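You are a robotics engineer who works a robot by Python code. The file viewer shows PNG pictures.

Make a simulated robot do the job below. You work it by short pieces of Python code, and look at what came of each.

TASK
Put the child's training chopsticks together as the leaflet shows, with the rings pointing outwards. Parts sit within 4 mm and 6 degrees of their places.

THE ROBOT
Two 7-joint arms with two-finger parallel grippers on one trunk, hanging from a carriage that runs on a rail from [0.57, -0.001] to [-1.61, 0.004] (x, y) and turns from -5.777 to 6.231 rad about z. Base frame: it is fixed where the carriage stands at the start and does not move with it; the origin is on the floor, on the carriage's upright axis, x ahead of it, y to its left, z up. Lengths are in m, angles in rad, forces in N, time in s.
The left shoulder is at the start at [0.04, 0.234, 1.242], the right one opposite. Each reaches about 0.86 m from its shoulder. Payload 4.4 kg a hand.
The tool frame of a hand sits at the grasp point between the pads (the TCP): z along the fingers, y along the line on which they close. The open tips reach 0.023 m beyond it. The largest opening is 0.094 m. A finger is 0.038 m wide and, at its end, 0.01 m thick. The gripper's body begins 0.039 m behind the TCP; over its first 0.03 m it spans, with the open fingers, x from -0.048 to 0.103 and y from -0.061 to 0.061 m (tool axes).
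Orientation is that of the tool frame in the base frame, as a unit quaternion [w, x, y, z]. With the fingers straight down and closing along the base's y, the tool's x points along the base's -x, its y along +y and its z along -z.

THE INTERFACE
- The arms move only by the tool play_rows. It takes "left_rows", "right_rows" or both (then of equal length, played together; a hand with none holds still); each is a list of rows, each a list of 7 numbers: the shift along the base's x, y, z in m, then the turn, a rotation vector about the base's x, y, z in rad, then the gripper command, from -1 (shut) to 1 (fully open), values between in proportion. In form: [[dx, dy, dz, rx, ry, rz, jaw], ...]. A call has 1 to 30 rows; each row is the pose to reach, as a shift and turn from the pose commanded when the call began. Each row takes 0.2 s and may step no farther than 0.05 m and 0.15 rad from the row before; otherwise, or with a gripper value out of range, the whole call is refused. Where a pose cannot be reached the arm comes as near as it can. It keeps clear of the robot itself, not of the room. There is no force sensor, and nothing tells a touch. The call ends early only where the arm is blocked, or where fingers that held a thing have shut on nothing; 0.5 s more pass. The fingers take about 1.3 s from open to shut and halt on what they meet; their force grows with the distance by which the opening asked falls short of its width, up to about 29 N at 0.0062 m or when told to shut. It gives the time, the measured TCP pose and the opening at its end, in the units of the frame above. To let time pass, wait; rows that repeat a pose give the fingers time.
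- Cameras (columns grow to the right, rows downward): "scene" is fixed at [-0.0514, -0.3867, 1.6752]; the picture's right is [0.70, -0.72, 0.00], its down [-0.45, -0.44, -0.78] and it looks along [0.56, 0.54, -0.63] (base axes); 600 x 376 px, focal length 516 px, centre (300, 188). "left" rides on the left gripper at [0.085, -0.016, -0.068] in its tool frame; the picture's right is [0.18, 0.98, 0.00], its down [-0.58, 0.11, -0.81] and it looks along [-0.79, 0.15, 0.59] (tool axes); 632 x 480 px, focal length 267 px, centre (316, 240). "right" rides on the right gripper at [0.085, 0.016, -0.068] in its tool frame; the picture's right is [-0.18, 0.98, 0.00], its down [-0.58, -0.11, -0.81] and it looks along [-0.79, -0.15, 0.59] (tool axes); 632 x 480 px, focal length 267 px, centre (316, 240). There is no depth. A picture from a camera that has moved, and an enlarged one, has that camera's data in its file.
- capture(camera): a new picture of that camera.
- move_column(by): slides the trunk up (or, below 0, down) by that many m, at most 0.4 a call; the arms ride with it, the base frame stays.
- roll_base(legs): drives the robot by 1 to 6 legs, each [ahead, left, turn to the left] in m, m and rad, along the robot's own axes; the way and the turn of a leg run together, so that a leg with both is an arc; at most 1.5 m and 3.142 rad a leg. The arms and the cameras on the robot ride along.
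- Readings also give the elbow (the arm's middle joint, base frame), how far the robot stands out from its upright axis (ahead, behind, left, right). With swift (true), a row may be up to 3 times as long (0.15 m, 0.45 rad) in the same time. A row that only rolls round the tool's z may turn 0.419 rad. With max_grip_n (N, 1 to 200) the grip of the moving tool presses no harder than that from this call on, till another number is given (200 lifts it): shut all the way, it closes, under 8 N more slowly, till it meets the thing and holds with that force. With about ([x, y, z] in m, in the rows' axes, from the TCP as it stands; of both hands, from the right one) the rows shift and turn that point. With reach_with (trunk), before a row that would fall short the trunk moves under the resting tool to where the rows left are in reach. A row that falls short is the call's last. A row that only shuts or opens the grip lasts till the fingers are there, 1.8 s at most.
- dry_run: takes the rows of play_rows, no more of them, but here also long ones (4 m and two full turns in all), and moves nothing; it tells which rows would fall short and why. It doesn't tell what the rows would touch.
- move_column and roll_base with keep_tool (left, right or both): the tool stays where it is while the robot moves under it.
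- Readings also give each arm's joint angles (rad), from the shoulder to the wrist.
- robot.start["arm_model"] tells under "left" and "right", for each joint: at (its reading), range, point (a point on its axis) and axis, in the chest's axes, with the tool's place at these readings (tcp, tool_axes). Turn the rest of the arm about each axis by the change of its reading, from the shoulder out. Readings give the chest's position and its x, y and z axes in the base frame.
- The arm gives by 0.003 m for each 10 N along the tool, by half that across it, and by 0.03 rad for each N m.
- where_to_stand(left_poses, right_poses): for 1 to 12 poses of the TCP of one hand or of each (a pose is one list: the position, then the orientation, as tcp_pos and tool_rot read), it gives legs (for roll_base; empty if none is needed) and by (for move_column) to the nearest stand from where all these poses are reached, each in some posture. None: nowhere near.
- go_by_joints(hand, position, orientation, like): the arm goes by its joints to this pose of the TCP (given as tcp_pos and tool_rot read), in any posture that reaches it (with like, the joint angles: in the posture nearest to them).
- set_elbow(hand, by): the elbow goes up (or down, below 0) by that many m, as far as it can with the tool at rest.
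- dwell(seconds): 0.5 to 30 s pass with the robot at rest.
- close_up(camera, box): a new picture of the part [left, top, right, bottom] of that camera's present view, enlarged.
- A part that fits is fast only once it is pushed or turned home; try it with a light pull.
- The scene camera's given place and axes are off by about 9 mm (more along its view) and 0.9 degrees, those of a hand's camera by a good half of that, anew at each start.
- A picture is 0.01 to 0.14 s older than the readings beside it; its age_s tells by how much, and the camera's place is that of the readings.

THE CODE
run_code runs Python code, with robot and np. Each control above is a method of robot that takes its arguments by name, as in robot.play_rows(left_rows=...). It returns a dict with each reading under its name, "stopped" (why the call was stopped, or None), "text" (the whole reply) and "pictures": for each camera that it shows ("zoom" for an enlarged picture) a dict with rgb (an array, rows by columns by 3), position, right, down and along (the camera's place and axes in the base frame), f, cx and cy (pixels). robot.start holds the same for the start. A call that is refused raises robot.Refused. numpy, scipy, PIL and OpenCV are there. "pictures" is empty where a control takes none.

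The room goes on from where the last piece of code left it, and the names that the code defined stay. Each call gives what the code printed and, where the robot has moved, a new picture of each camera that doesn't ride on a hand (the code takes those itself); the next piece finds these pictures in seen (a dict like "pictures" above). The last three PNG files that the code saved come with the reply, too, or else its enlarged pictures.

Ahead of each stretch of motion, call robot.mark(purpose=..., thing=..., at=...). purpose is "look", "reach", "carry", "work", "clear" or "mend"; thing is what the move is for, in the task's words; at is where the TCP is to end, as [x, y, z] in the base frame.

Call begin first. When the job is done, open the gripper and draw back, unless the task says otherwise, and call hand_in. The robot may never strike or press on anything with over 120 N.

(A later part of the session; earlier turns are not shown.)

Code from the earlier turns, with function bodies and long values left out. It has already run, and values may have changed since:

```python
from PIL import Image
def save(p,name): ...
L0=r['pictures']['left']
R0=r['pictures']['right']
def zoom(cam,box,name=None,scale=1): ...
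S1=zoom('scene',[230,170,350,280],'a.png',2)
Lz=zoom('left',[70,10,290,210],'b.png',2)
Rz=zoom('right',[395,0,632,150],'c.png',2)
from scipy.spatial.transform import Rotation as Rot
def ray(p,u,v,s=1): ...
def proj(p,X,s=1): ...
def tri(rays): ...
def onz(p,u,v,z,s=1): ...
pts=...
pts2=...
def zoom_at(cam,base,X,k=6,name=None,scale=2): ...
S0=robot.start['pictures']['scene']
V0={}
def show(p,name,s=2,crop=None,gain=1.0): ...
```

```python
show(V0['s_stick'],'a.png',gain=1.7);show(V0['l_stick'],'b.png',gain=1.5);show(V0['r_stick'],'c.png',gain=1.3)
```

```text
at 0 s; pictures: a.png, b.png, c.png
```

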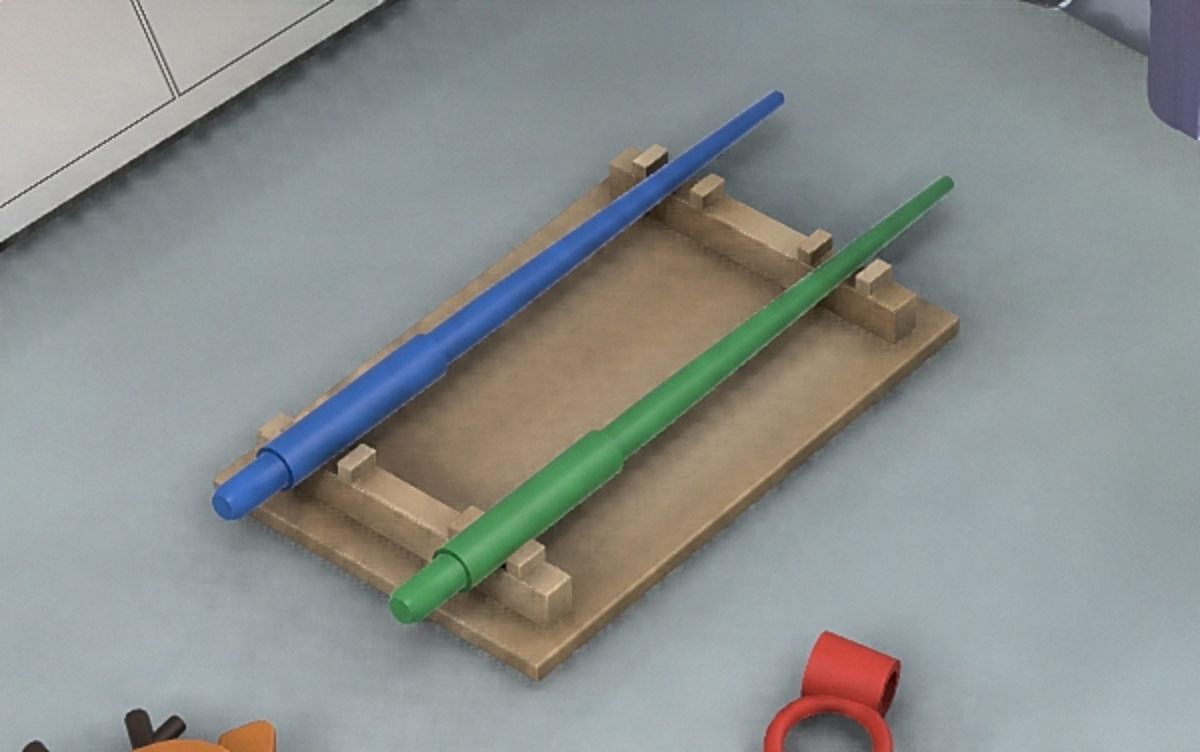

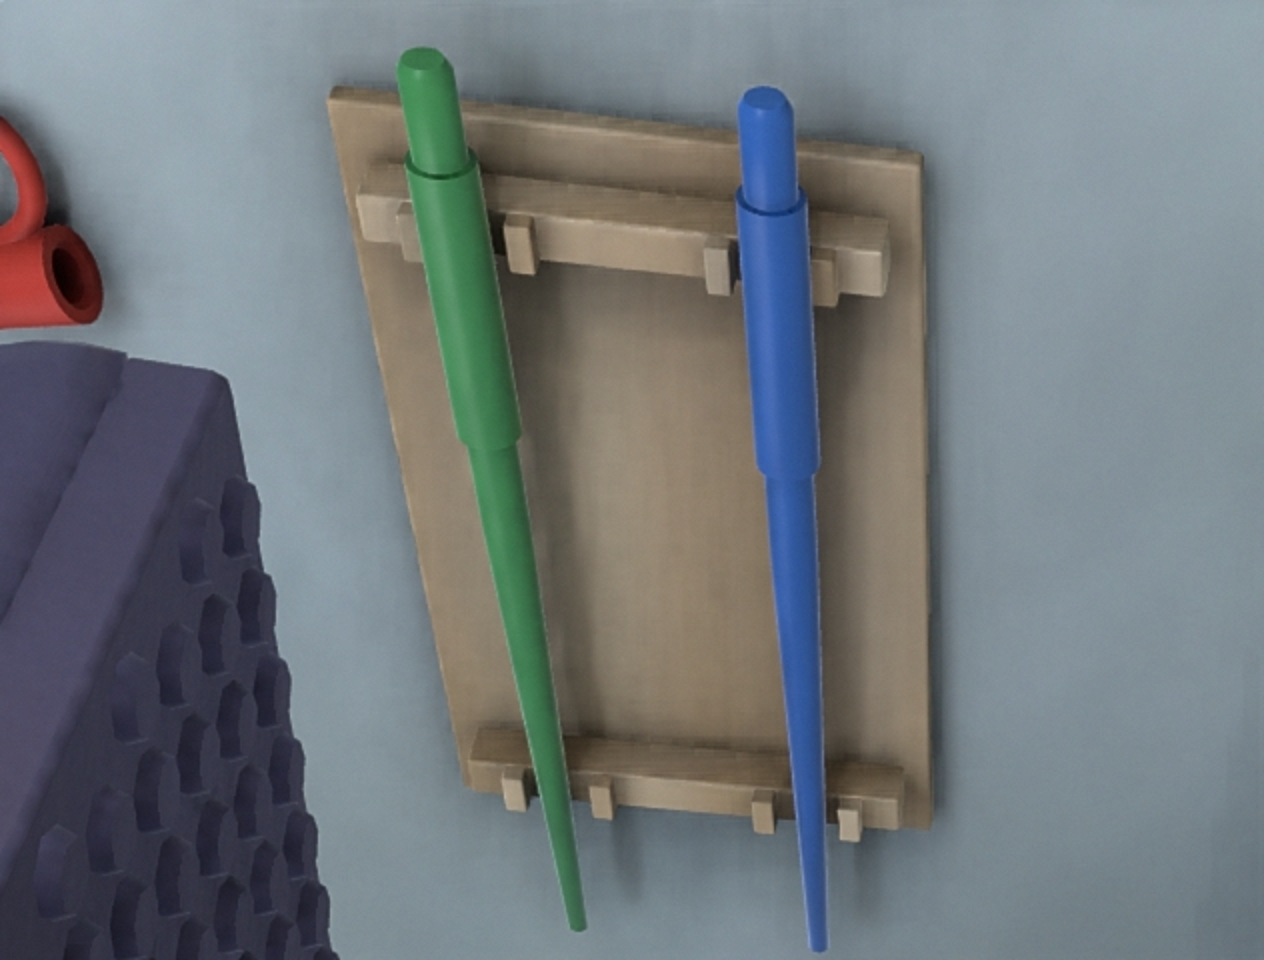

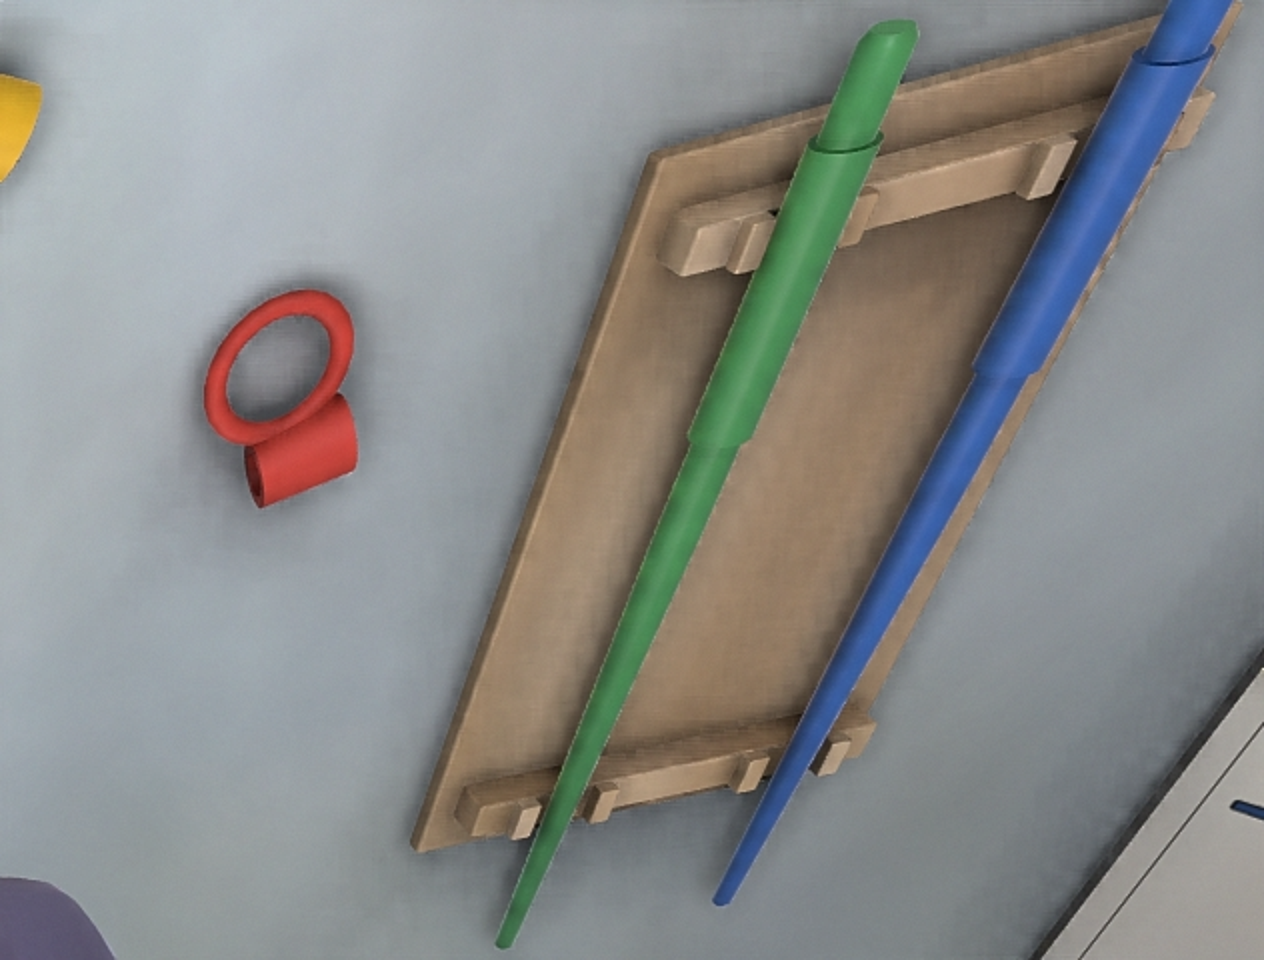

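```python
r=robot.capture(camera='left')
print({k:v for k,v in r.items() if k!='pictures'})
print({k:v for k,v in robot.start.items() if k not in('pictures','arm_model','text')})
print([m for m in dir(robot) if not m.startswith('_')])
for nm,uv in {'leaf_br':(304,157),'leaf_bl':(182,232),'tablecorner':(416,219),'tableedge':(250,368),'tray1':(257,277),'tray2':(287,299),'tray3':(254,328),'tray4':(224,302)}.items():
    print(nm,onz(S0,*uv,0.803))
print('L leaf br',onz(L0,306,228,0.793),'R corner',onz(R0,380,184,0.793))
show(S0,'a.png',2,gain=1.5)
zoom('scene',[310,55,470,215],'b.png',2)
zoom('scene',[80,0,240,150],'c.png',2)
```

```text
{'stopped': None, 'text': 'taken', 'taken': ''}
{'stopped': None, 'time': 0.0, 'left_tcp_pos': [0.4235, 0.3987, 1.1308], 'left_tool_rot': [0.001, 0.0, 1.0, 0.0], 'left_opening': 0.0941, 'left_joint angles': [0.867, 1.162, -0.545, 2.046, 1.492, -2.011, 0.728], 'left_elbow': [0.1845, 0.5737, 1.1553], 'right_tcp_pos': [0.5093, -0.0137, 1.1428], 'right_tool_rot': [0.0, 0.0, 1.0, 0.0], 'right_opening': 0.0938, 'right_joint angles': [1.344, 0.232, -1.086, 1.649, 1.363, -2.011, 1.316], 'right_elbow': [0.4056, -0.2956, 1.1732], 'trunk travel left (down, up)': [-0.379, 0.391], 'robot x, y, heading': [0.0022, 0.0026, -0.001], 'stands out': [0.557, 0.094, 0.654, 0.367], 'chest position': [-0.0001, 0.0002, 1.2431], 'chest axes': [[1.0, 0.0, 0.0], [0.0, 1.0, 0.0], [0.0, 0.0, 1.0]]}
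['Refused', 'start']
leaf_br [0.8267 0.4483 0.803 ]
leaf_bl [0.3972 0.4458 0.803 ]
tablecorner [0.8303 0.0657 0.803 ]
tableedge [0.2688 0.054  0.803 ]
tray1 [0.4278 0.2099 0.803 ]
tray2 [0.431  0.1192 0.803 ]
tray3 [0.3336 0.115  0.803 ]
tray4 [0.3332 0.2087 0.803 ]
L leaf br [0.84   0.4519 0.793 ] R corner [0.8166 0.0627 0.793 ]
at 0 s; pictures: a.png, b.png, c.png
```

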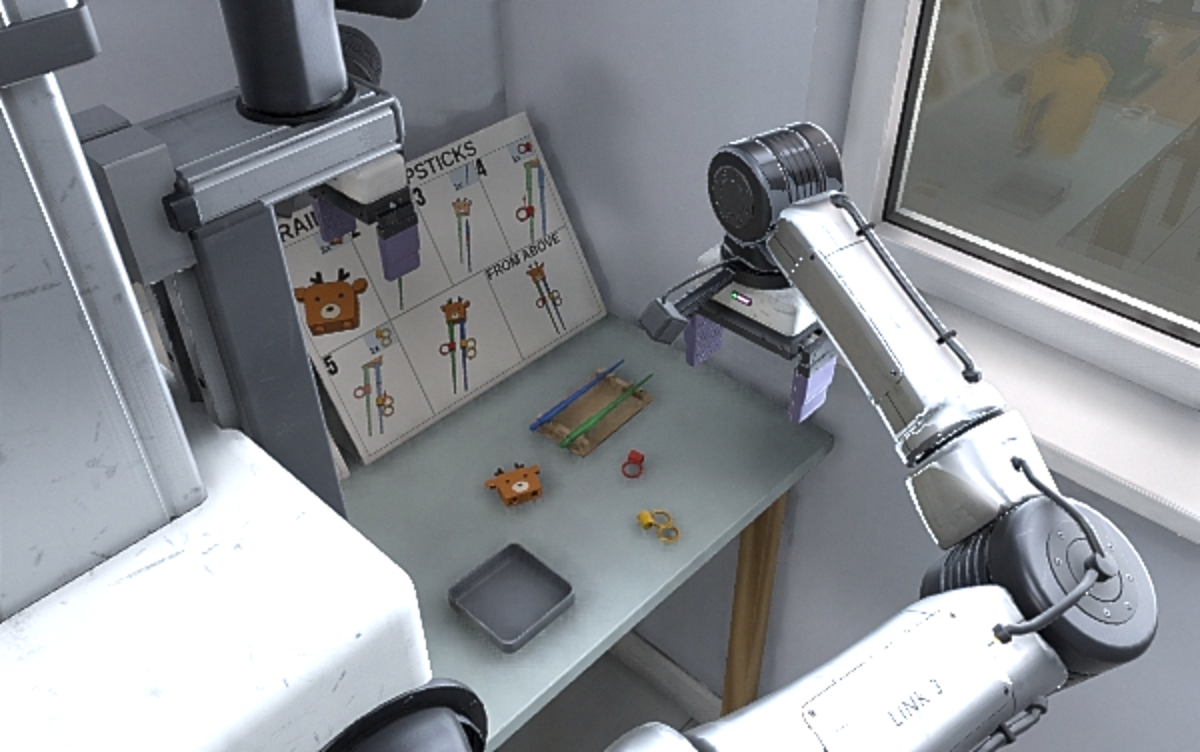

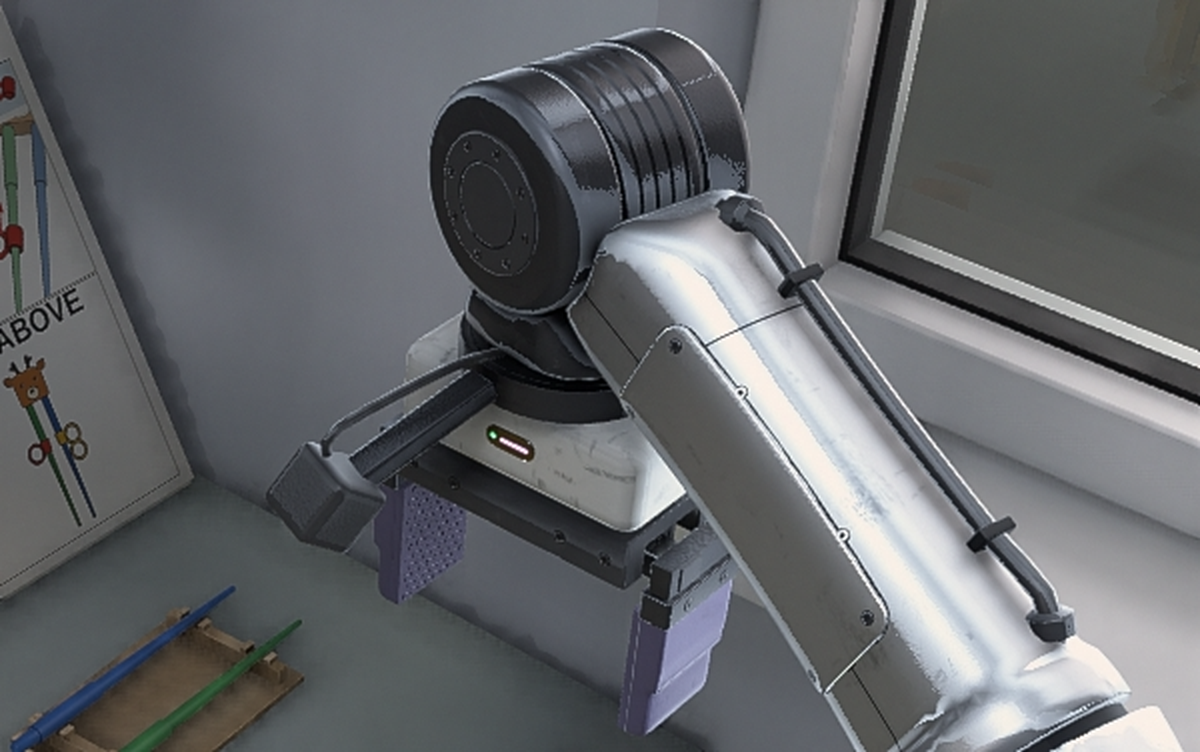

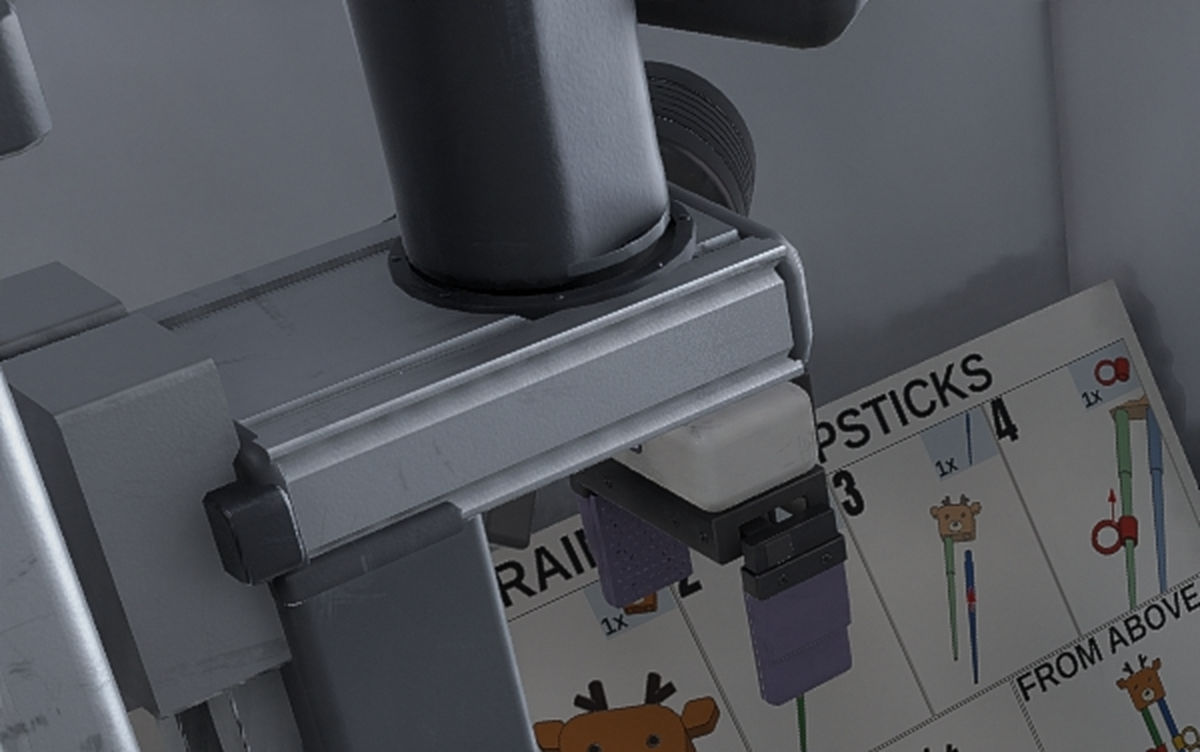

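```python
import cv2
from PIL import ImageDraw
HUE={'red':(-12,10),'yel':(36,60),'grn':(105,160),'blu':(205,232),'org':(14,35)}
SAT={'red':.36,'yel':.42,'grn':.36,'blu':.45,'org':.36}
def mask(p,col,up=2,sat=None):
    a=cv2.resize(cv2.GaussianBlur(p['rgb'],(0,0),0.6),None,fx=up,fy=up,interpolation=cv2.INTER_LINEAR).astype(np.float32)/255
    h=cv2.cvtColor(a,cv2.COLOR_RGB2HSV); lo,hi=HUE[col]
    m=(((h[...,0]-lo)%360)<(hi-lo))&(h[...,1]>(sat or SAT[col]))&(h[...,2]>0.03)
    return m.astype(np.uint8)
def contour(p,col,n=150,minlen=150,sat=None,holes=True,minhole=2500):
    m=mask(p,col,2,sat); m=cv2.morphologyEx(m,cv2.MORPH_OPEN,np.ones((3,3),np.uint8))
    cs,hi=cv2.findContours(m,cv2.RETR_CCOMP,cv2.CHAIN_APPROX_NONE)
    P=[c[:,0,:] for c,h in zip(cs,hi[0] if hi is not None else []) if len(c)>minlen and (h[3]<0 or (holes and cv2.contourArea(c)>minhole))]
    if not P: return np.zeros((0,2))
    P=np.concatenate(P).astype(float);H,W=m.shape
    P=P[(P[:,0]>4)&(P[:,1]>4)&(P[:,0]<W-5)&(P[:,1]<H-5)]
    P=P[np.linspace(0,len(P)-1,min(n,len(P))).astype(int)]
    return (P+0.5)/2-0.5
def camRT(p):
    R=np.stack([p['right'],p['down'],p['along']],1).astype(float);U,_,Vt=np.linalg.svd(R);return U@Vt,np.array(p['position'],float)
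def corr(R,t,c):  # c: mm, mrad
    return R@Rot.from_rotvec(c[3:]*1e-3).as_matrix(), t+R@c[:3]*1e-3
def dirs(p,uv):
    uv=np.atleast_2d(uv);d=np.stack([(uv[:,0]+0.5-p['cx'])/p['f'],(uv[:,1]+0.5-p['cy'])/p['f'],np.ones(len(uv))],1)
    return d/np.linalg.norm(d,axis=1,keepdims=True)
def basis(D):
    a=np.where(np.abs(D[:,:1])<0.8,np.array([[1.,0,0]]),np.array([[0,1.,0]]))
    e1=np.cross(D,a);e1/=np.linalg.norm(e1,axis=1,keepdims=True);return e1,np.cross(D,e1)
def _refine(fun,N,sign,n0=36,it=3):
    th=np.tile(np.linspace(0,2*np.pi,n0,endpoint=False),(N,1));st=2*np.pi/n0
    for i in range(it+1):
        v=sign*fun(th);k=v.argmax(1);b=th[np.arange(N),k];best=v[np.arange(N),k]
        th=b[:,None]+np.linspace(-st,st,11)[None];st/=5
    return sign*best
def sd_convex(o,D,h):
    e1,e2=basis(D)
    def f(th):
        n=np.cos(th)[...,None]*e1[:,None]+np.sin(th)[...,None]*e2[:,None]
        return n@o-h(n)
    return _refine(f,len(D),1,it=5)
def sd_cone(o,D,x0,r0,x1,r1,y=0):  # axis = local x
    def h(n):
        q=np.sqrt(n[...,1]**2+n[...,2]**2);return np.maximum(n[...,0]*x0+r0*q,n[...,0]*x1+r1*q)+n[...,1]*y
    return sd_convex(o,D,h)
def d_circle(o,D,c,R,u=(1,0,0),v=(0,1,0)):
    e1,e2=basis(D);w=np.array(c)-o;u=np.array(u,float);v=np.array(v,float)
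    def f(th):
        c_,s_=np.cos(th)*R,np.sin(th)*R
        return np.hypot((e1@w)[:,None]+c_*(e1@u)[:,None]+s_*(e1@v)[:,None],(e2@w)[:,None]+c_*(e2@u)[:,None]+s_*(e2@v)[:,None])
    return _refine(f,len(D),-1)
# models in mm; local x = head -> tip direction, z up, y left
def m_stick(o,D,s):
    return np.min([sd_cone(o,D,0,s['rh0'],s['lc'],s['rh']),sd_cone(o,D,s['lc'],s['rh'],s['l1'],s['rh']),sd_cone(o,D,s['l1'],s['rt'],s['l2'],s['rt']),sd_cone(o,D,s['l2'],s['rs'],s['l3'],s['rs']),sd_cone(o,D,s['l3'],s['rs'],s['L'],s['rtip'])],0)
def m_red(o,D,s):
    return np.minimum(sd_cone(o,D,-s['sl']/2,s['sr'],s['sl']/2,s['sr']),d_circle(o,D,(s['rx'],-s['ry'],0),s['rR'])-s['tr'])
def m_yel(o,D,s):
    return np.min([sd_cone(o,D,-s['sl']/2,s['sr'],s['sl']/2,s['sr']),d_circle(o,D,(s['yx1'],s['yy1'],0),s['yR'])-s['tr'],d_circle(o,D,(s['yx2'],s['yy2'],0),s['yR'])-s['tr']],0)
MOD={'grn':m_stick,'blu':m_stick,'red':m_red,'yel':m_yel}
PAR={};PRI={}
def par(k,v,sig=None):
    PAR[k]=np.atleast_1d(np.array(v,float)).copy()
    if sig is not None: PRI[k]=(PAR[k].copy(),np.broadcast_to(np.array(sig,float),PAR[k].shape).copy())
SH=dict(rh0=3,lc=2,rh=4.3,l1=16,rt=5.7,l2=64,rs=4.5,l3=84,L=183,rtip=2,sl=16,sr=7.5,rx=0,ry=19,rR=11,tr=2,yx1=0,yy1=19,yx2=23,yy2=19,yR=11)
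for k,v in SH.items(): par(k,v,10 if v>10 else 3)
par('c_scene',np.zeros(6),[6,6,9,10,10,10]);par('c_left',np.zeros(6),[3,3,4,5.5,5.5,5.5]);par('c_right',np.zeros(6),[3,3,4,5.5,5.5,5.5])
# poses: x,y,z mm, yaw,pitch,roll deg
par('grn0',[567,283,813,4,1.5,0],[50,50,50,30,30,.01]);par('blu0',[567,334,813,3.5,1.5,0],[50,50,50,30,30,.01])
par('red0',[626,211,800,-70,0,10],[50,50,50,30,30,30]);par('yel0',[553,135,802,-116,0,-10],[50,50,50,30,30,30])
def poseRT(v): return Rot.from_euler('ZYX',v[3:6],degrees=True).as_matrix(),v[:3]
def shp(P): return {k:P[k][0] for k in SH}
def camW(p,P):
    R,t=corr(*camRT(p),P['c_'+p['cam']])
    if 'nz' in p: R,t=corr(R,t,P[p['nz']])
    return R,t*1e3
for k,p in V0.items(): p['cam']={'s':'scene','l':'left','r':'right'}[k[0]]
TERMS={}
SK={'grn':list(SH)[:10],'blu':list(SH)[:10],'red':['sl','sr','rx','ry','rR','tr'],'yel':['sl','sr','tr','yx1','yy1','yx2','yy2','yR']}
def ck(p): return ['c_'+p['cam']]+([p['nz']] if 'nz' in p else [])
def add_sil(name,p,col,pose,uv=None,sig=0.25,n=100):
    if uv is None: uv=contour(p,col,n)
    d=dirs(p,uv)
    def f(P):
        R,t=camW(p,P);Ro,to=poseRT(P[pose])
        return MOD[col](Ro.T@(t-to),d@R.T@Ro,shp(P))/sig
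    TERMS[name]=(f,ck(p)+[pose]+SK[col]); return uv
def solve(free=None,terms=None,it=12,c=1.0,verbose=False):
    terms=list(TERMS) if terms is None else terms
    used=[k for k in PAR if any(k in TERMS[t][1] for t in terms)]
    free=used if free is None else [k for k in free if k in used]
    off={};n=0
    for k in free: off[k]=n;n+=len(PAR[k])
    for i in range(it):
        H=np.eye(n)*1e-6;g=np.zeros(n)
        cc=c*max(1,8*0.5**i) if it>=8 else c
        for t in terms:
            f,ks=TERMS[t];ks=[k for k in ks if k in off]
            if not ks: continue
            r=f(PAR);J=[];idx=[]
            for k in ks:
                for j in range(len(PAR[k])):
                    PAR[k][j]+=0.03;J.append((f(PAR)-r)/0.03);PAR[k][j]-=0.03;idx.append(off[k]+j)
            J=np.array(J).T;w=1/(1+(r/cc)**2) if len(r)>12 else 1/(1+(r/cc/3)**2)
            H[np.ix_(idx,idx)]+=J.T@(J*w[:,None]);g[idx]+=J.T@(w*r)
        for k in free:
            if k in PRI:
                m,s=PRI[k];ii=np.arange(off[k],off[k]+len(m));H[ii,ii]+=1/s**2;g[ii]+=(PAR[k]-m)/s**2
        dx=-np.linalg.solve(H,g)
        for k in free: PAR[k]+=dx[off[k]:off[k]+len(PAR[k])]
        if verbose: print(i,np.abs(dx).max())
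    C=np.sqrt(np.diag(np.linalg.inv(H)))
    return {k:C[off[k]:off[k]+len(PAR[k])] for k in free}
for v,cols in {'s_ring':['red','yel'],'s_stick':['grn','blu'],'l_yel':['yel'],'l_red':['red'],'l_stick':['grn','blu'],'r_ring':['red','yel'],'r_stick':['grn','blu']}.items():
    for c in cols: add_sil(v+c,V0[v],c,c+'0',n=200 if 'stick' in v else 100)
# point features
def add_pt(name,p,uv,pt,s=2,sig=0.25):
    d=dirs(p,(np.array(uv,float)+0.5)/s-0.5)[0];e1,e2=basis(d[None]);E=np.vstack([e1,e2])
    def f(P):
        R,t=camW(p,P);return E@(R.T@(P[pt]-t))/sig
    TERMS[name]=(f,ck(p)+[pt])
PT={'pgh':([567,283,813],{'s_stick':(402,609),'l_stick':(423,60),'r_stick':(892,27)}),
'pgt':([750,296,808],{'s_stick':(948,182),'l_stick':(578,927),'r_stick':(504,944)}),
'pbt':([748,344,808],{'s_stick':(779,97),'l_stick':(819,947),'r_stick':(721,901)}),
'pc1':([586,263,795],{'s_stick':(537,670),'l_stick':(329,99),'r_stick':(659,160)}),
'pred':([608,204,797],{'s_ring':(494,211),'l_red':(576,419),'r_ring':(1050,647)}),
'py2':([559,106,797],{'s_ring':(712,592),'l_yel':(520,431),'r_ring':(203,334)})}
for k,(X,obs) in PT.items():
    par(k,X)
    for v,uv in obs.items(): add_pt(k+v,V0[v],uv,k,sig=0.5)
import time;t0=time.time()
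solve(terms=[t for t in TERMS if t[0]=='p'])
for k in list(PT)+['c_scene','c_left','c_right']: print(k,PAR[k])
PAR['grn0'][:3]=PAR['pgh'];dl=PAR['pgh']-[567,283,813]
for k in ('blu0','red0','yel0'): PAR[k][:3]+=dl
solve(free=['grn0','blu0','red0','yel0'],it=8)
sd=solve(it=8)
print(time.time()-t0)
for k in sd: print(k,PAR[k].round(2),sd[k].round(2))
for t in TERMS:
    r=TERMS[t][0](PAR);print(t,np.median(np.abs(r)).round(2),np.percentile(np.abs(r),90).round(2),end='; ')
```

```text
pgh [565.6093 285.6417 815.6056]
pgt [748.3945 298.8508 810.7746]
pbt [745.6482 346.8409 810.3391]
pc1 [584.9572 266.4469 798.0582]
pred [608.0746 207.6441 798.1531]
py2 [560.7524 109.4155 797.6616]
c_scene [-5.6363  3.123   0.6479 -2.6927  0.7086 14.5744]
c_left [-0.3289 -2.1206  3.8962  6.0517  1.7989 -1.6657]
c_right [-0.3336  3.4226 -2.6985 -4.0812  5.9095  1.2906]
11.058238506317139
rh0 [2.83] [0.16]
lc [1.72] [0.3]
rh [3.55] [0.03]
l1 [15.45] [0.21]
rt [4.52] [0.03]
l2 [62.19] [0.4]
rs [3.35] [0.03]
l3 [79.51] [1.12]
L [176.73] [1.04]
rtip [1.15] [0.03]
sl [15.43] [0.13]
sr [6.94] [0.07]
rx [3.13] [0.19]
ry [17.02] [0.13]
rR [10.79] [0.06]
tr [1.89] [0.02]
yx1 [3.02] [0.24]
yy1 [17.15] [0.15]
yx2 [24.76] [0.26]
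yy2 [16.22] [0.37]
yR [10.81] [0.07]
c_scene [-4.9   3.05 16.04  0.35 -3.25 14.47] [3.41 2.85 4.9  2.6  2.89 3.56]
c_left [-0.91 -3.3   4.25  2.05 -7.09 -3.31] [2.29 2.   2.41 3.15 3.42 3.29]
c_right [ 0.76  3.58 -4.5  -1.65 14.04  3.68] [1.83 1.97 2.39 3.33 3.   3.08]
grn0 [559.75 284.22 827.35   3.89   0.89   0.  ] [2.34 1.98 3.26 0.19 0.19 0.01]
blu0 [556.46 332.14 827.7    3.44   0.88  -0.  ] [2.35 2.09 3.29 0.19 0.19 0.01]
red0 [616.7  215.79 813.31 -72.52   4.29   9.38] [2.48 1.91 3.34 0.64 0.34 0.33]
yel0 [ 549.77  140.63  812.95 -111.88    4.17   -7.09] [2.33 1.84 3.28 0.78 0.25 0.32]
pgh [559.78 284.33 827.22] [2.38 2.02 3.32]
pgt [736.56 296.32 824.56] [2.95 2.17 3.53]
pbt [733.46 342.87 824.62] [2.97 2.29 3.56]
pc1 [578.59 265.48 810.29] [2.43 2.   3.4 ]
pred [601.28 207.96 810.19] [2.48 1.93 3.4 ]
py2 [555.5  111.87 808.9 ] [2.39 1.88 3.36]
s_ringred 0.36 0.79; s_ringyel 0.24 0.71; s_stickgrn 0.34 0.74; s_stickblu 0.27 0.78; l_yelyel 0.22 0.78; l_redred 0.2 0.51; l_stickgrn 0.28 0.77; l_stickblu 0.54 0.91; r_ringred 0.2 0.49; r_ringyel 0.17 0.52; r_stickgrn 0.28 0.79; r_stickblu 0.25 0.76; pghs_stick 0.3 0.31; pghl_stick 0.22 0.27; pghr_stick 0.47 0.61; pgts_stick 0.26 0.34; pgtl_stick 0.02 0.03; pgtr_stick 0.26 0.34; pbts_stick 0.11 0.19; pbtl_stick 0.1 0.17; pbtr_stick 0.12 0.19; pc1s_stick 0.41 0.53; pc1l_stick 0.35 0.5; pc1r_stick 0.09 0.15; preds_ring 0.29 0.51; predl_red 0.14 0.23; predr_ring 0.3 0.41; py2s_ring 0.39 0.57; py2l_yel 0.16 0.22; py2r_ring 0.31 0.31;
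at 0 s; pictures: none, as the robot has not moved
```

```python
V0['l_fa']=zoom('left',[120,130,278,250]);V0['l_fb']=zoom('left',[370,170,528,290])
V0['r_fa']=zoom('right',[120,155,278,275]);V0['r_fb']=zoom('right',[370,118,528,238])
for k,p in V0.items(): p['cam']={'s':'scene','l':'left','r':'right'}[k[0]]
def side(ps,name,gain=1.6,s=1):
    a=np.hstack([np.clip(p['rgb']*float(gain),0,255).astype(np.uint8) for p in ps]);im=Image.fromarray(a);im.resize((int(im.width*s),int(im.height*s)),Image.BICUBIC).save(name)
side([V0['l_fa'],V0['l_fb']],'a.png',2);side([V0['r_fa'],V0['r_fb']],'b.png',1.4)
```

```text
at 0 s; pictures: a.png, b.png
```

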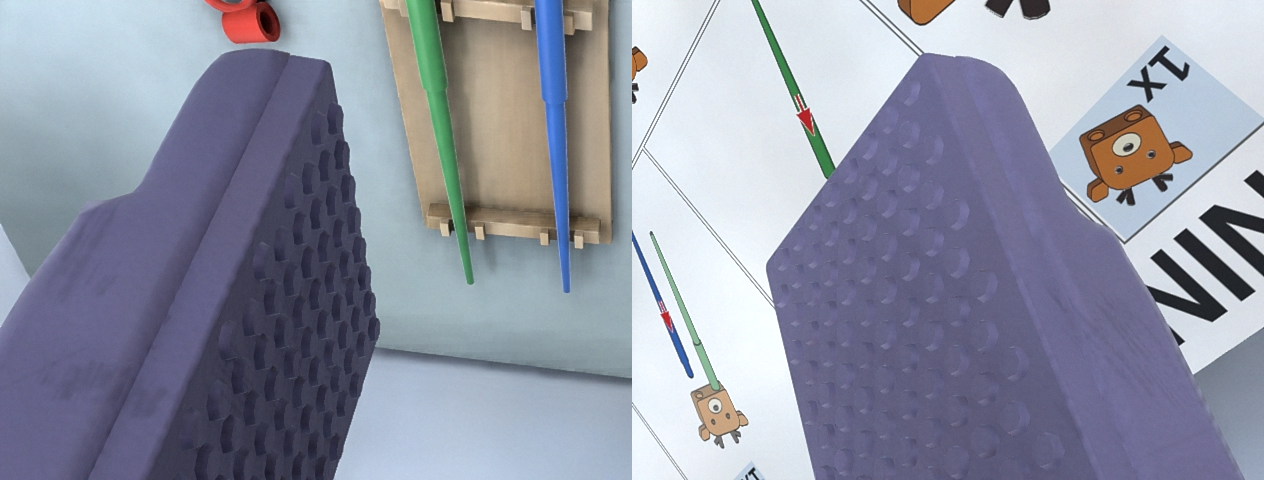

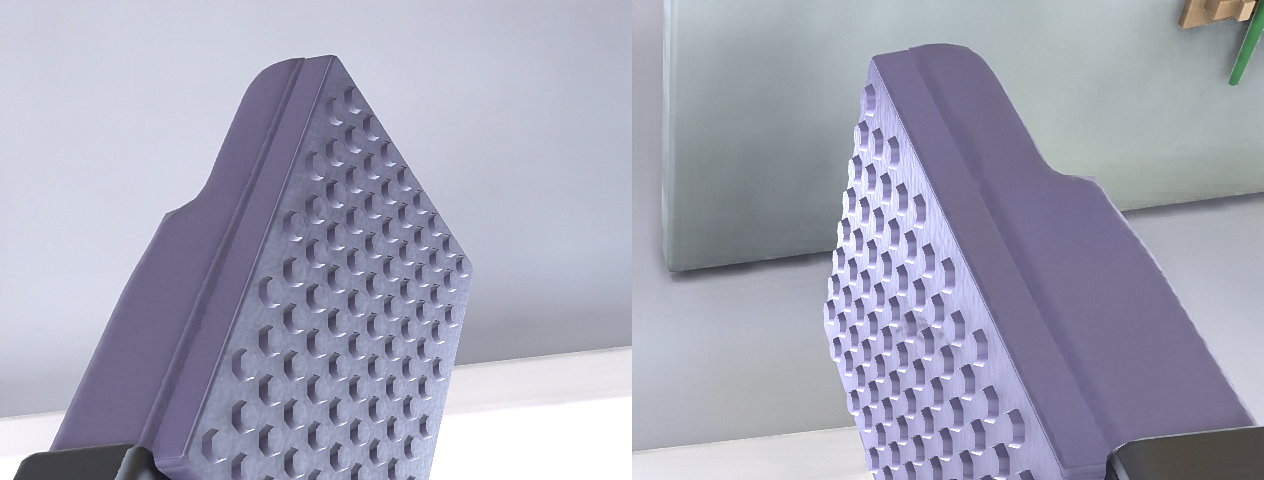

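```python
TC={}
for h,sg in (('left',1),('right',-1)):
    al=np.array([-0.7925,0.1487*sg,0.5915]);al/=np.linalg.norm(al);ri=np.cross([0,0,-1.],al);ri/=np.linalg.norm(ri);dn=np.cross(al,ri)
    TC[h]=[np.stack([ri,dn,al],1),np.array([0.0853,-0.016*sg,-0.0683])]
print(TC['left'][0].T)
def camT(h,P):
    R,t=corr(*TC[h],P['c_'+h]);return R,t*1e3
par('fing',[19,0.4,23],[.3,.4,.3])
def add_fing(name,p,uv,sx,sy,op,line=False,sig=0.35):
    d=dirs(p,np.array(uv,float))[0];e1,e2=basis(d[None]);E=np.vstack([e1,e2])
    def f(P):
        R,t=camT(p['cam'],P);F=P['fing'];X=np.array([sx*F[0],sy*(op/2+F[1]),F[2]])
        if line:
            n=np.cross(R@d,[0,0,1.]);return np.array([n@(X-t)/np.linalg.norm(n)])/sig
        return E@(R.T@(X-t))/sig
    TERMS[name]=(f,['c_'+p['cam'],'fing'])
TERMS.clear()
for v,sy,near,far,farl,nearl in (('l_fa',-1,(331,62),(378,342),(334,478),(150,478)),('l_fb',1,(290,52),(133,267),(183,478),(461,478)),('r_fa',-1,(336,54),(474,265),(429,478),(187,455)),('r_fb',1,(239,55),(192,327),(242,478),(431,465))):
    add_fing('f1'+v,V0[v],near,1,sy,94);add_fing('f2'+v,V0[v],far,-1,sy,94,sig=0.35 if v in('l_fb','r_fa') else 1)
    add_fing('f3'+v,V0[v],farl,-1,sy,94,True,0.5);add_fing('f4'+v,V0[v],nearl,1,sy,94,True,0.5)
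sd=solve(it=5)
for k in sd: print(k,PAR[k].round(2),sd[k].round(2))
for t in TERMS: print(t,TERMS[t][0](PAR).round(2),end='; ')
SC={}
for h,l in {'left':[(144,343),(241,347),(443,357),(514,362)],'right':[(152,320),(217,314),(396,300),(481,293)]}.items():
    for i,(u,v) in enumerate(l):
        p=zoom(h,[u-52,v-40,u+53,v+40]);p['cam']=h;SC[h,i]=p
a=np.vstack([np.hstack([SC[h,i]['rgb'][90:390,166:466] for i in range(4)]) for h in('left','right')])
Image.fromarray(np.clip(a*3.,0,255).astype(np.uint8)).save('a.png')
```

```text
[[ 0.1844  0.9828  0.    ]
 [-0.5813  0.1091 -0.8063]
 [-0.7925  0.1487  0.5915]]
c_left [-1.99 -3.99  5.47  2.66 -2.58 -1.74] [0.63 0.67 0.95 4.82 4.74 3.21]
c_right [-1.17  3.49 -1.57 -2.28  2.11  0.55] [0.66 0.72 1.   4.81 4.67 3.19]
fing [18.7   0.68 22.98] [0.18 0.35 0.3 ]
f1l_fa [0.25 0.2 ]; f2l_fa [-0.8  -0.09]; f3l_fa [0.18]; f4l_fa [0.26]; f1l_fb [ 0.14 -0.16]; f2l_fb [-0.3   0.57]; f3l_fb [-0.2]; f4l_fb [0.59]; f1r_fa [-0.49  0.08]; f2r_fa [ 0.85 -0.53]; f3r_fa [0.03]; f4r_fa [-0.56]; f1r_fb [-0.18 -0.23]; f2r_fb [-0.35 -0.11]; f3r_fb [-0.]; f4r_fb [-0.81];
at 0 s; pictures: a.png
```

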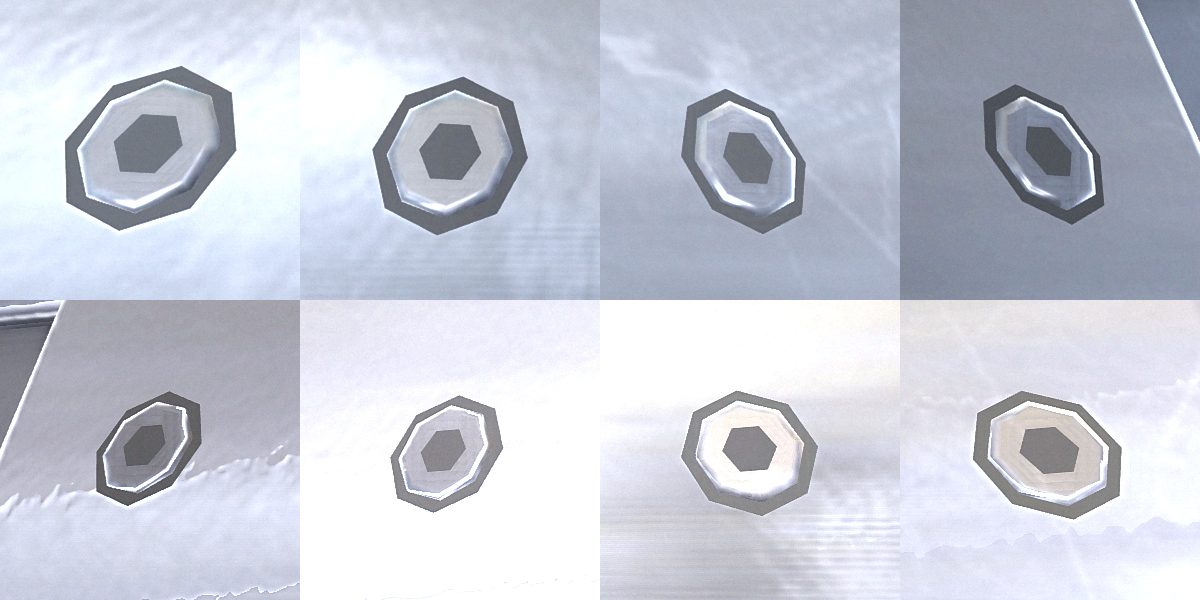

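```python
par('screw',[30,40,22,-46],10)
def add_screw(h,i,uv):
    p=SC[h,i];d=dirs(p,np.array([uv[0]%300+166,uv[1]%300+90]))[0];e1,e2=basis(d[None]);E=np.vstack([e1,e2])
    def f(P):
        R,t=camT(h,P);s=P['screw'];X=np.array([s[0],[-s[1],-s[2],s[2],s[1]][i],s[3]]);v=R.T@(X-t)
        return E@v/np.linalg.norm(v)*65/0.04
    TERMS['scr%s%d'%(h,i)]=(f,['c_'+h,'screw'])
for i,uv in enumerate([(148,143.5),(450,151.5),(747.5,157.5),(1048.5,151.5)]): add_screw('left',i,uv)
for i,uv in enumerate([(144.5,445),(444.5,450.5),(750,448.5),(1050,450.5)]): add_screw('right',i,uv)
sd=solve(it=10)
for k in sd: print(k,PAR[k].round(2),sd[k].round(2))
print([TERMS[t][0](PAR).round(1) for t in TERMS if t.startswith('scr')])
for k,v in dict(sr2=6.5,W=50,H=20,D=42,r1=2,r2=10,re=1).items(): SH[k]=v;par(k,v,3)
par('re',1,0.3)
def m_red(o,D,s):
    return np.minimum(sd_cone(o,D,-s['sl']/2,s['sr'],s['sl']/2,s['sr2']),d_circle(o,D,(s['rx'],-s['ry'],0),s['rR'])-s['tr'])
def m_yel(o,D,s):
    return np.min([sd_cone(o,D,-s['sl']/2,s['sr'],s['sl']/2,s['sr2']),d_circle(o,D,(s['yx1'],s['yy1'],0),s['yR'])-s['tr'],d_circle(o,D,(s['yx2'],s['yy2'],0),s['yR'])-s['tr']],0)
def m_top(o,D,s):  # origin: centre of the hole face; body at x<0
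    def h(n):
        q=np.hypot(n[...,0],n[...,1]);ay=np.abs(n[...,1]);e=s['re']
        return np.maximum(-s['r1']*n[...,0]+ay*(s['W']/2-s['r1'])+(s['r1']-e)*q,(-s['D']+s['r2'])*n[...,0]+ay*(s['W']/2-s['r2'])+(s['r2']-e)*q)+np.abs(n[...,2])*(s['H']/2-e)+e
    return sd_convex(o,D,h)
MOD.update(red=m_red,yel=m_yel,org=m_top);SK['red'].append('sr2');SK['yel'].append('sr2');SK['org']=['W','H','D','r1','r2','re']
def add_sil(name,p,col,pose,uv=None,sig=0.25,n=100):
    if uv is None: uv=contour(p,col,n)
    d=dirs(p,uv);d0=np.linalg.norm(camW(p,PAR)[1]-PAR[pose][:3]);par('b'+name,0,0.5*d0/p['f'])
    def f(P):
        R,t=camW(p,P);Ro,to=poseRT(P[pose])
        return (MOD[col](Ro.T@(t-to),d@R.T@Ro,shp(P))-P['b'+name][0])/sig*d0/np.linalg.norm(t-to)
    TERMS[name]=(f,ck(p)+[pose,'b'+name]+SK[col]);UV[name]=(p,uv); return uv
UV={}
def add_lp(name,p,uv,pose,fn,keys,s=2,sig=0.2):
    d=dirs(p,(np.array(uv,float)+0.5)/s-0.5)[0];e1,e2=basis(d[None]);E=np.vstack([e1,e2]);d0=np.linalg.norm(camW(p,PAR)[1]-PAR[pose][:3])
    def f(P):
        R,t=camW(p,P);Ro,to=poseRT(P[pose]);v=R.T@(Ro@fn(P)+to-t);return E@v/np.linalg.norm(v)*d0/sig
    TERMS[name]=(f,ck(p)+[pose]+keys)
par('eye',[-27,11,10.2],[5,5,.5]);par('muz',[-12,10.1],[5,.5]);par('hole',[15,0],[3,.01])
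FE={'eyeG':(lambda P:P['eye']*[1,-1,1],['eye']),'eyeB':(lambda P:P['eye'],['eye']),'muz':(lambda P:np.array([P['muz'][0],0,P['muz'][1]]),['muz']),
'holeG':(lambda P:np.array([-1,-P['hole'][0],P['hole'][1]]),['hole']),'holeB':(lambda P:np.array([-1,P['hole'][0],P['hole'][1]]),['hole']),
'head':(lambda P:np.zeros(3),[]),'tip':(lambda P:np.array([P['L'][0],0,0]),['L']),
'rc':(lambda P:np.array([P['rx'][0],-P['ry'][0],0]),['rx','ry']),'y2':(lambda P:np.array([P['yx2'][0],P['yy2'][0],0]),['yx2','yy2'])}
par('org0',[488,263,807,-112,0,0],[50,50,50,30,.05,.05])
for v,pose,d in (('s_top','org0',{'eyeG':(560.5,355),'eyeB':(666.5,320.5),'muz':(639.5,384),'holeG':(595,466),'holeB':(721,425)}),('l_top','org0',{'eyeG':(648.5,424),'eyeB':(586,629),'muz':(478.5,444)}),
 ('s_stick','grn0',{'head':(402,609),'tip':(948,182)}),('l_stick','grn0',{'head':(423,60),'tip':(578,927)}),('r_stick','grn0',{'head':(892,27),'tip':(504,944)}),
 ('s_stick','blu0',{'head':(224,505),'tip':(779,97)}),('l_stick','blu0',{'head':(764,99),'tip':(819,947)}),('r_stick','blu0',{'tip':(721,901)}),
 ('s_ring','red0',{'rc':(494,211)}),('l_red','red0',{'rc':(576,419)}),('r_ring','red0',{'rc':(1050,647)}),('s_ring','yel0',{'y2':(712,592)}),('l_yel','yel0',{'y2':(520,431)}),('r_ring','yel0',{'y2':(203,334)})):
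    for k,uv in d.items(): add_lp('p'+v+pose+k,V0[v],uv,pose,*FE[k],sig=0.6 if k in('rc','y2') else 0.2)
solve(free=['c_scene','c_left','c_right','fing','screw','org0','grn0','blu0','L','eye','muz','hole'],it=8)
for k in('red0','yel0'):
    a=PAR[k][3:].copy();PRI[k]=(PAR[k].copy(),np.array([50,50,50,.01,.01,.01]));solve(free=[k],it=8);PRI[k]=(PAR[k].copy(),np.array([50,50,50,30,30,30.]))
for v,cols in {'s_ring':['red','yel'],'s_stick':['grn','blu'],'l_yel':['yel'],'l_red':['red'],'l_stick':['grn','blu'],'r_ring':['red','yel'],'r_stick':['grn','blu'],'s_top':['org'],'l_top':['org']}.items():
    for c in cols: add_sil(v+c,V0[v],c,c+'0',n=200 if 'stick' in v or 'top' in v else 100,sig=0.3)
sd=solve(it=10,c=0.7)
for k in sd: print(k,PAR[k].round(2),sd[k].round(2))
def ovl(names,name,s=1,cols=2):
    ims=[]
    for nn in names:
        nn=nn if isinstance(nn,(list,tuple)) else [nn]
        p=UV[nn[0]][0];im=Image.fromarray(np.clip(p['rgb']*1.4,0,255).astype(np.uint8));im=im.resize((int(im.width*s),int(im.height*s)),Image.BICUBIC);dr=ImageDraw.Draw(im)
        for n in nn:
            r=TERMS[n][0](PAR)
            for (u,v),e in zip((UV[n][1]+.5)*s-.5,r): dr.ellipse([u-1,v-1,u+1,v+1],fill=(255,255,255) if abs(e)<1 else ((255,0,255) if e>0 else (0,0,0)))
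        ims.append(im)
    W=int(632*s);H=int(480*s);c=min(cols,len(ims));o=Image.new('RGB',(W*c,H*((len(ims)+c-1)//c)))
    for i,im in enumerate(ims): o.paste(im,(W*(i%c),H*(i//c)))
    o.save(name)
ovl([['r_ringred','r_ringyel'],['l_stickgrn','l_stickblu'],'l_toporg','s_toporg'],'a.png')
```

```text
c_left [-1.52 -3.74  5.41  4.25 -6.08 -3.62] [0.27 0.52 0.9  3.83 2.02 1.17]
c_right [-2.15  3.6  -1.71 -1.85  9.18  3.77] [0.25 0.56 0.95 3.82 2.14 1.03]
fing [18.7   0.68 22.99] [0.18 0.35 0.3 ]
screw [ 26.48  39.43  21.63 -47.97] [0.61 0.47 0.26 0.65]
[array([0. , 0.1]), array([ 0. , -0.1]), array([0.2, 0. ]), array([-0.3,  0. ]), array([-0.1, -0.5]), array([-0.3,  0.5]), array([0.3, 0.2]), array([-0. , -0.3])]
rh0 [2.96] [0.16]
lc [1.7] [0.37]
rh [3.62] [0.08]
l1 [15.63] [0.21]
rt [4.6] [0.08]
l2 [63.08] [0.23]
rs [3.41] [0.08]
l3 [81.19] [1.27]
L [179.66] [0.39]
rtip [1.17] [0.08]
sl [15.76] [0.14]
sr [7.4] [0.1]
rx [1.97] [0.28]
ry [17.4] [0.11]
rR [10.9] [0.03]
tr [1.91] [0.07]
yx1 [2.01] [0.33]
yy1 [17.53] [0.13]
yx2 [24.02] [0.33]
yy2 [17.55] [0.45]
yR [10.93] [0.03]
c_scene [-3.91  3.62  8.02 -1.73 -0.63 13.75] [1.99 1.73 1.19 1.73 1.74 1.37]
c_left [-1.47 -3.88  5.52  2.93 -6.09 -3.69] [0.16 0.35 0.68 1.87 0.88 0.68]
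c_right [-2.36  3.46 -1.63 -2.38 11.24  3.21] [0.16 0.36 0.73 2.02 1.18 0.66]
grn0 [563.49 282.7  820.73   3.91   1.05  -0.  ] [0.58 0.26 0.95 0.06 0.13 0.01]
blu0 [560.34 331.23 820.87   3.5    1.08   0.  ] [0.59 0.27 0.97 0.05 0.13 0.01]
red0 [621.09 213.22 806.82 -69.36   3.46  10.01] [0.62 0.3  1.04 0.81 0.38 0.39]
yel0 [ 552.96  137.24  806.62 -114.49    3.69   -7.09] [0.6  0.27 0.95 0.96 0.25 0.33]
fing [18.71  0.63 22.98] [0.17 0.27 0.3 ]
screw [ 26.67  39.3   21.55 -47.92] [0.53 0.4  0.22 0.52]
sr2 [6.41] [0.16]
W [45.48] [0.24]
H [16.71] [0.44]
D [39.35] [0.22]
r1 [4.37] [0.32]
r2 [2.] [1.21]
re [1.] [0.29]
eye [-24.74  11.02   8.41] [0.17 0.11 0.2 ]
muz [-10.66   8.77] [0.23 0.27]
hole [13.  0.] [0.16 0.01]
org0 [ 483.54  262.15  808.04 -112.14   -0.01    0.  ] [0.57 0.25 0.89 0.17 0.05 0.05]
bs_ringred [0.01] [0.07]
bs_ringyel [-0.02] [0.07]
bs_stickgrn [-0.11] [0.08]
bs_stickblu [0.] [0.08]
bl_yelyel [-0.02] [0.07]
bl_redred [-0.] [0.07]
bl_stickgrn [-0.07] [0.08]
bl_stickblu [0.13] [0.08]
br_ringred [0.02] [0.07]
br_ringyel [0.02] [0.07]
br_stickgrn [-0.08] [0.08]
br_stickblu [0.01] [0.08]
bs_toporg [-0.02] [0.11]
bl_toporg [0.12] [0.1]
at 0 s; pictures: a.png
```

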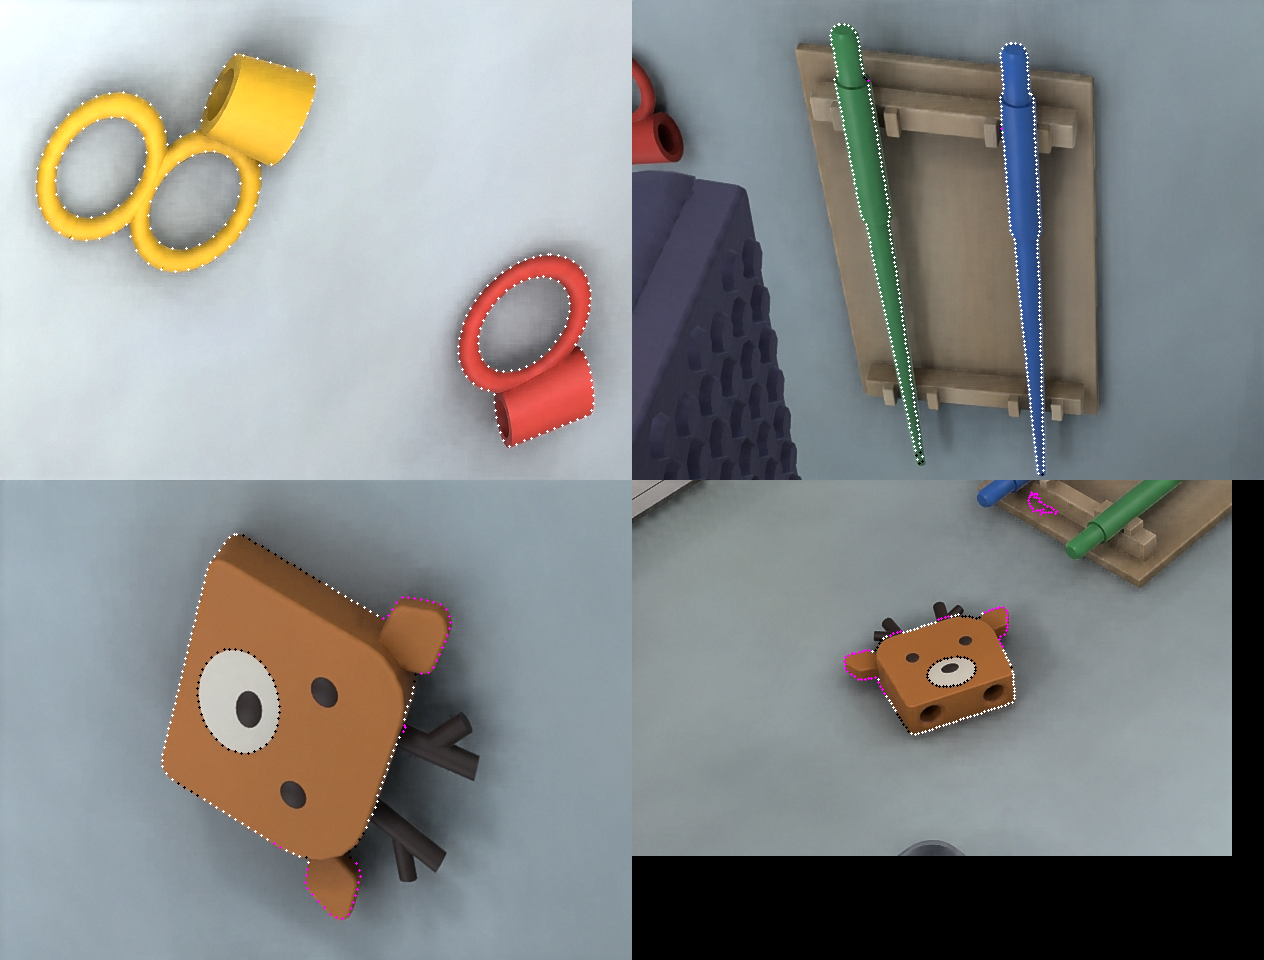

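```python
def projc(p,X):
    R,t=camW(p,PAR);v=(np.array(X)-t)@R
    return np.stack([p['cx']-0.5+p['f']*v[...,0]/v[...,2],p['cy']-0.5+p['f']*v[...,1]/v[...,2]],-1)
def rayc(p,u,v,s=1):
    R,t=camW(p,PAR);return t,R@dirs(p,(np.array([u,v],float)+.5)/s-.5)[0]
def onzc(p,u,v,z,s=1):
    o,d=rayc(p,u,v,s);return o+d*(z-o[2])/d[2]
def rect(p,pose,z,xr,yr,ppm=8,grid=10):
    Ro,to=poseRT(PAR[pose] if isinstance(pose,str) else pose)
    xs=np.arange(xr[0],xr[1],1/ppm);ys=np.arange(yr[0],yr[1],1/ppm);Y,X=np.meshgrid(ys,xs)
    uv=projc(p,np.stack([X,Y,X*0+z],-1)@Ro.T+to).astype(np.float32)
    a=np.clip(cv2.remap(p['rgb'],uv[...,0],uv[...,1],cv2.INTER_CUBIC)*1.5,0,255).astype(np.uint8)
    for i,x in enumerate(xs):
        if abs(x/grid-round(x/grid))<1e-4: a[i,::4]=255
    for i,y in enumerate(ys):
        if abs(y/grid-round(y/grid))<1e-4: a[::4,i]=255
    return a
Image.fromarray(np.hstack([rect(V0[v],'org0',8.5,(-60,15),(-40,40)) for v in('l_top','s_top')])).save('a.png')
S0['cam']='scene';L0['cam']='left';R0['cam']='right'
for nm,uv in {'leaf_br':(304,157),'leaf_bl':(182,232),'tablecorner':(416,219),'tableedge':(250,368)}.items(): print(nm,onzc(S0,*uv,800))
for uv in [(257,272),(287,295),(254,321),(224,298)]: print('tray rim',onzc(S0,*uv,822))
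o,d=rayc(S0,263,56);print('leaf top',o+d*(830-o[0])/d[0])
o,d=rayc(S0,252,40);print('corner',o+d*(840-o[0])/d[0])
print('plate',tri([rayc(V0['s_stick'],537,670,2),rayc(V0['l_stick'],329,99,2),rayc(V0['r_stick'],659,160,2)]))
Ro,to=poseRT(PAR['grn0'])
X=tri([rayc(V0['l_stick'],518,250,2),rayc(V0['r_stick'],859,220,2)])[0];print('post',X,Ro.T@(X-to))
X=tri([rayc(V0['s_stick'],526,553,2),rayc(V0['r_stick'],757,246,2)])[0];print('post',X,Ro.T@(X-to))
X=tri([rayc(V0['s_stick'],874,271,2),rayc(V0['r_stick'],525,821,2),rayc(V0['l_stick'],514,795,2)])[0];print('post far',X,Ro.T@(X-to))
```

```text
leaf_br [817.9425 443.1466 800.    ]
leaf_bl [394.5082 448.1858 800.    ]
tablecorner [815.9225  63.0745 800.    ]
tableedge [262.9887  59.0185 800.    ]
tray rim [419.5445 207.3649 822.    ]
tray rim [419.3941 116.1621 822.    ]
tray rim [329.2386 118.2411 822.    ]
tray rim [325.4108 205.158  822.    ]
leaf top [ 830.      606.3024 1053.3442]
corner [ 840.      659.0617 1080.6185]
plate (array([582.5615, 263.7107, 803.4418]), [np.float64(0.29386186610356224), np.float64(0.21417231162487124), np.float64(0.1137930126448061)])
post [592.8004 293.9471 819.1554] [30.0309  9.2264 -1.022 ]
post [593.9928 277.911  818.7254] [30.1348 -6.8537 -1.4502]
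post far [707.9441 285.3324 818.7499] [144.3075  -7.2207   0.6585]
at 0 s; pictures: a.png
```

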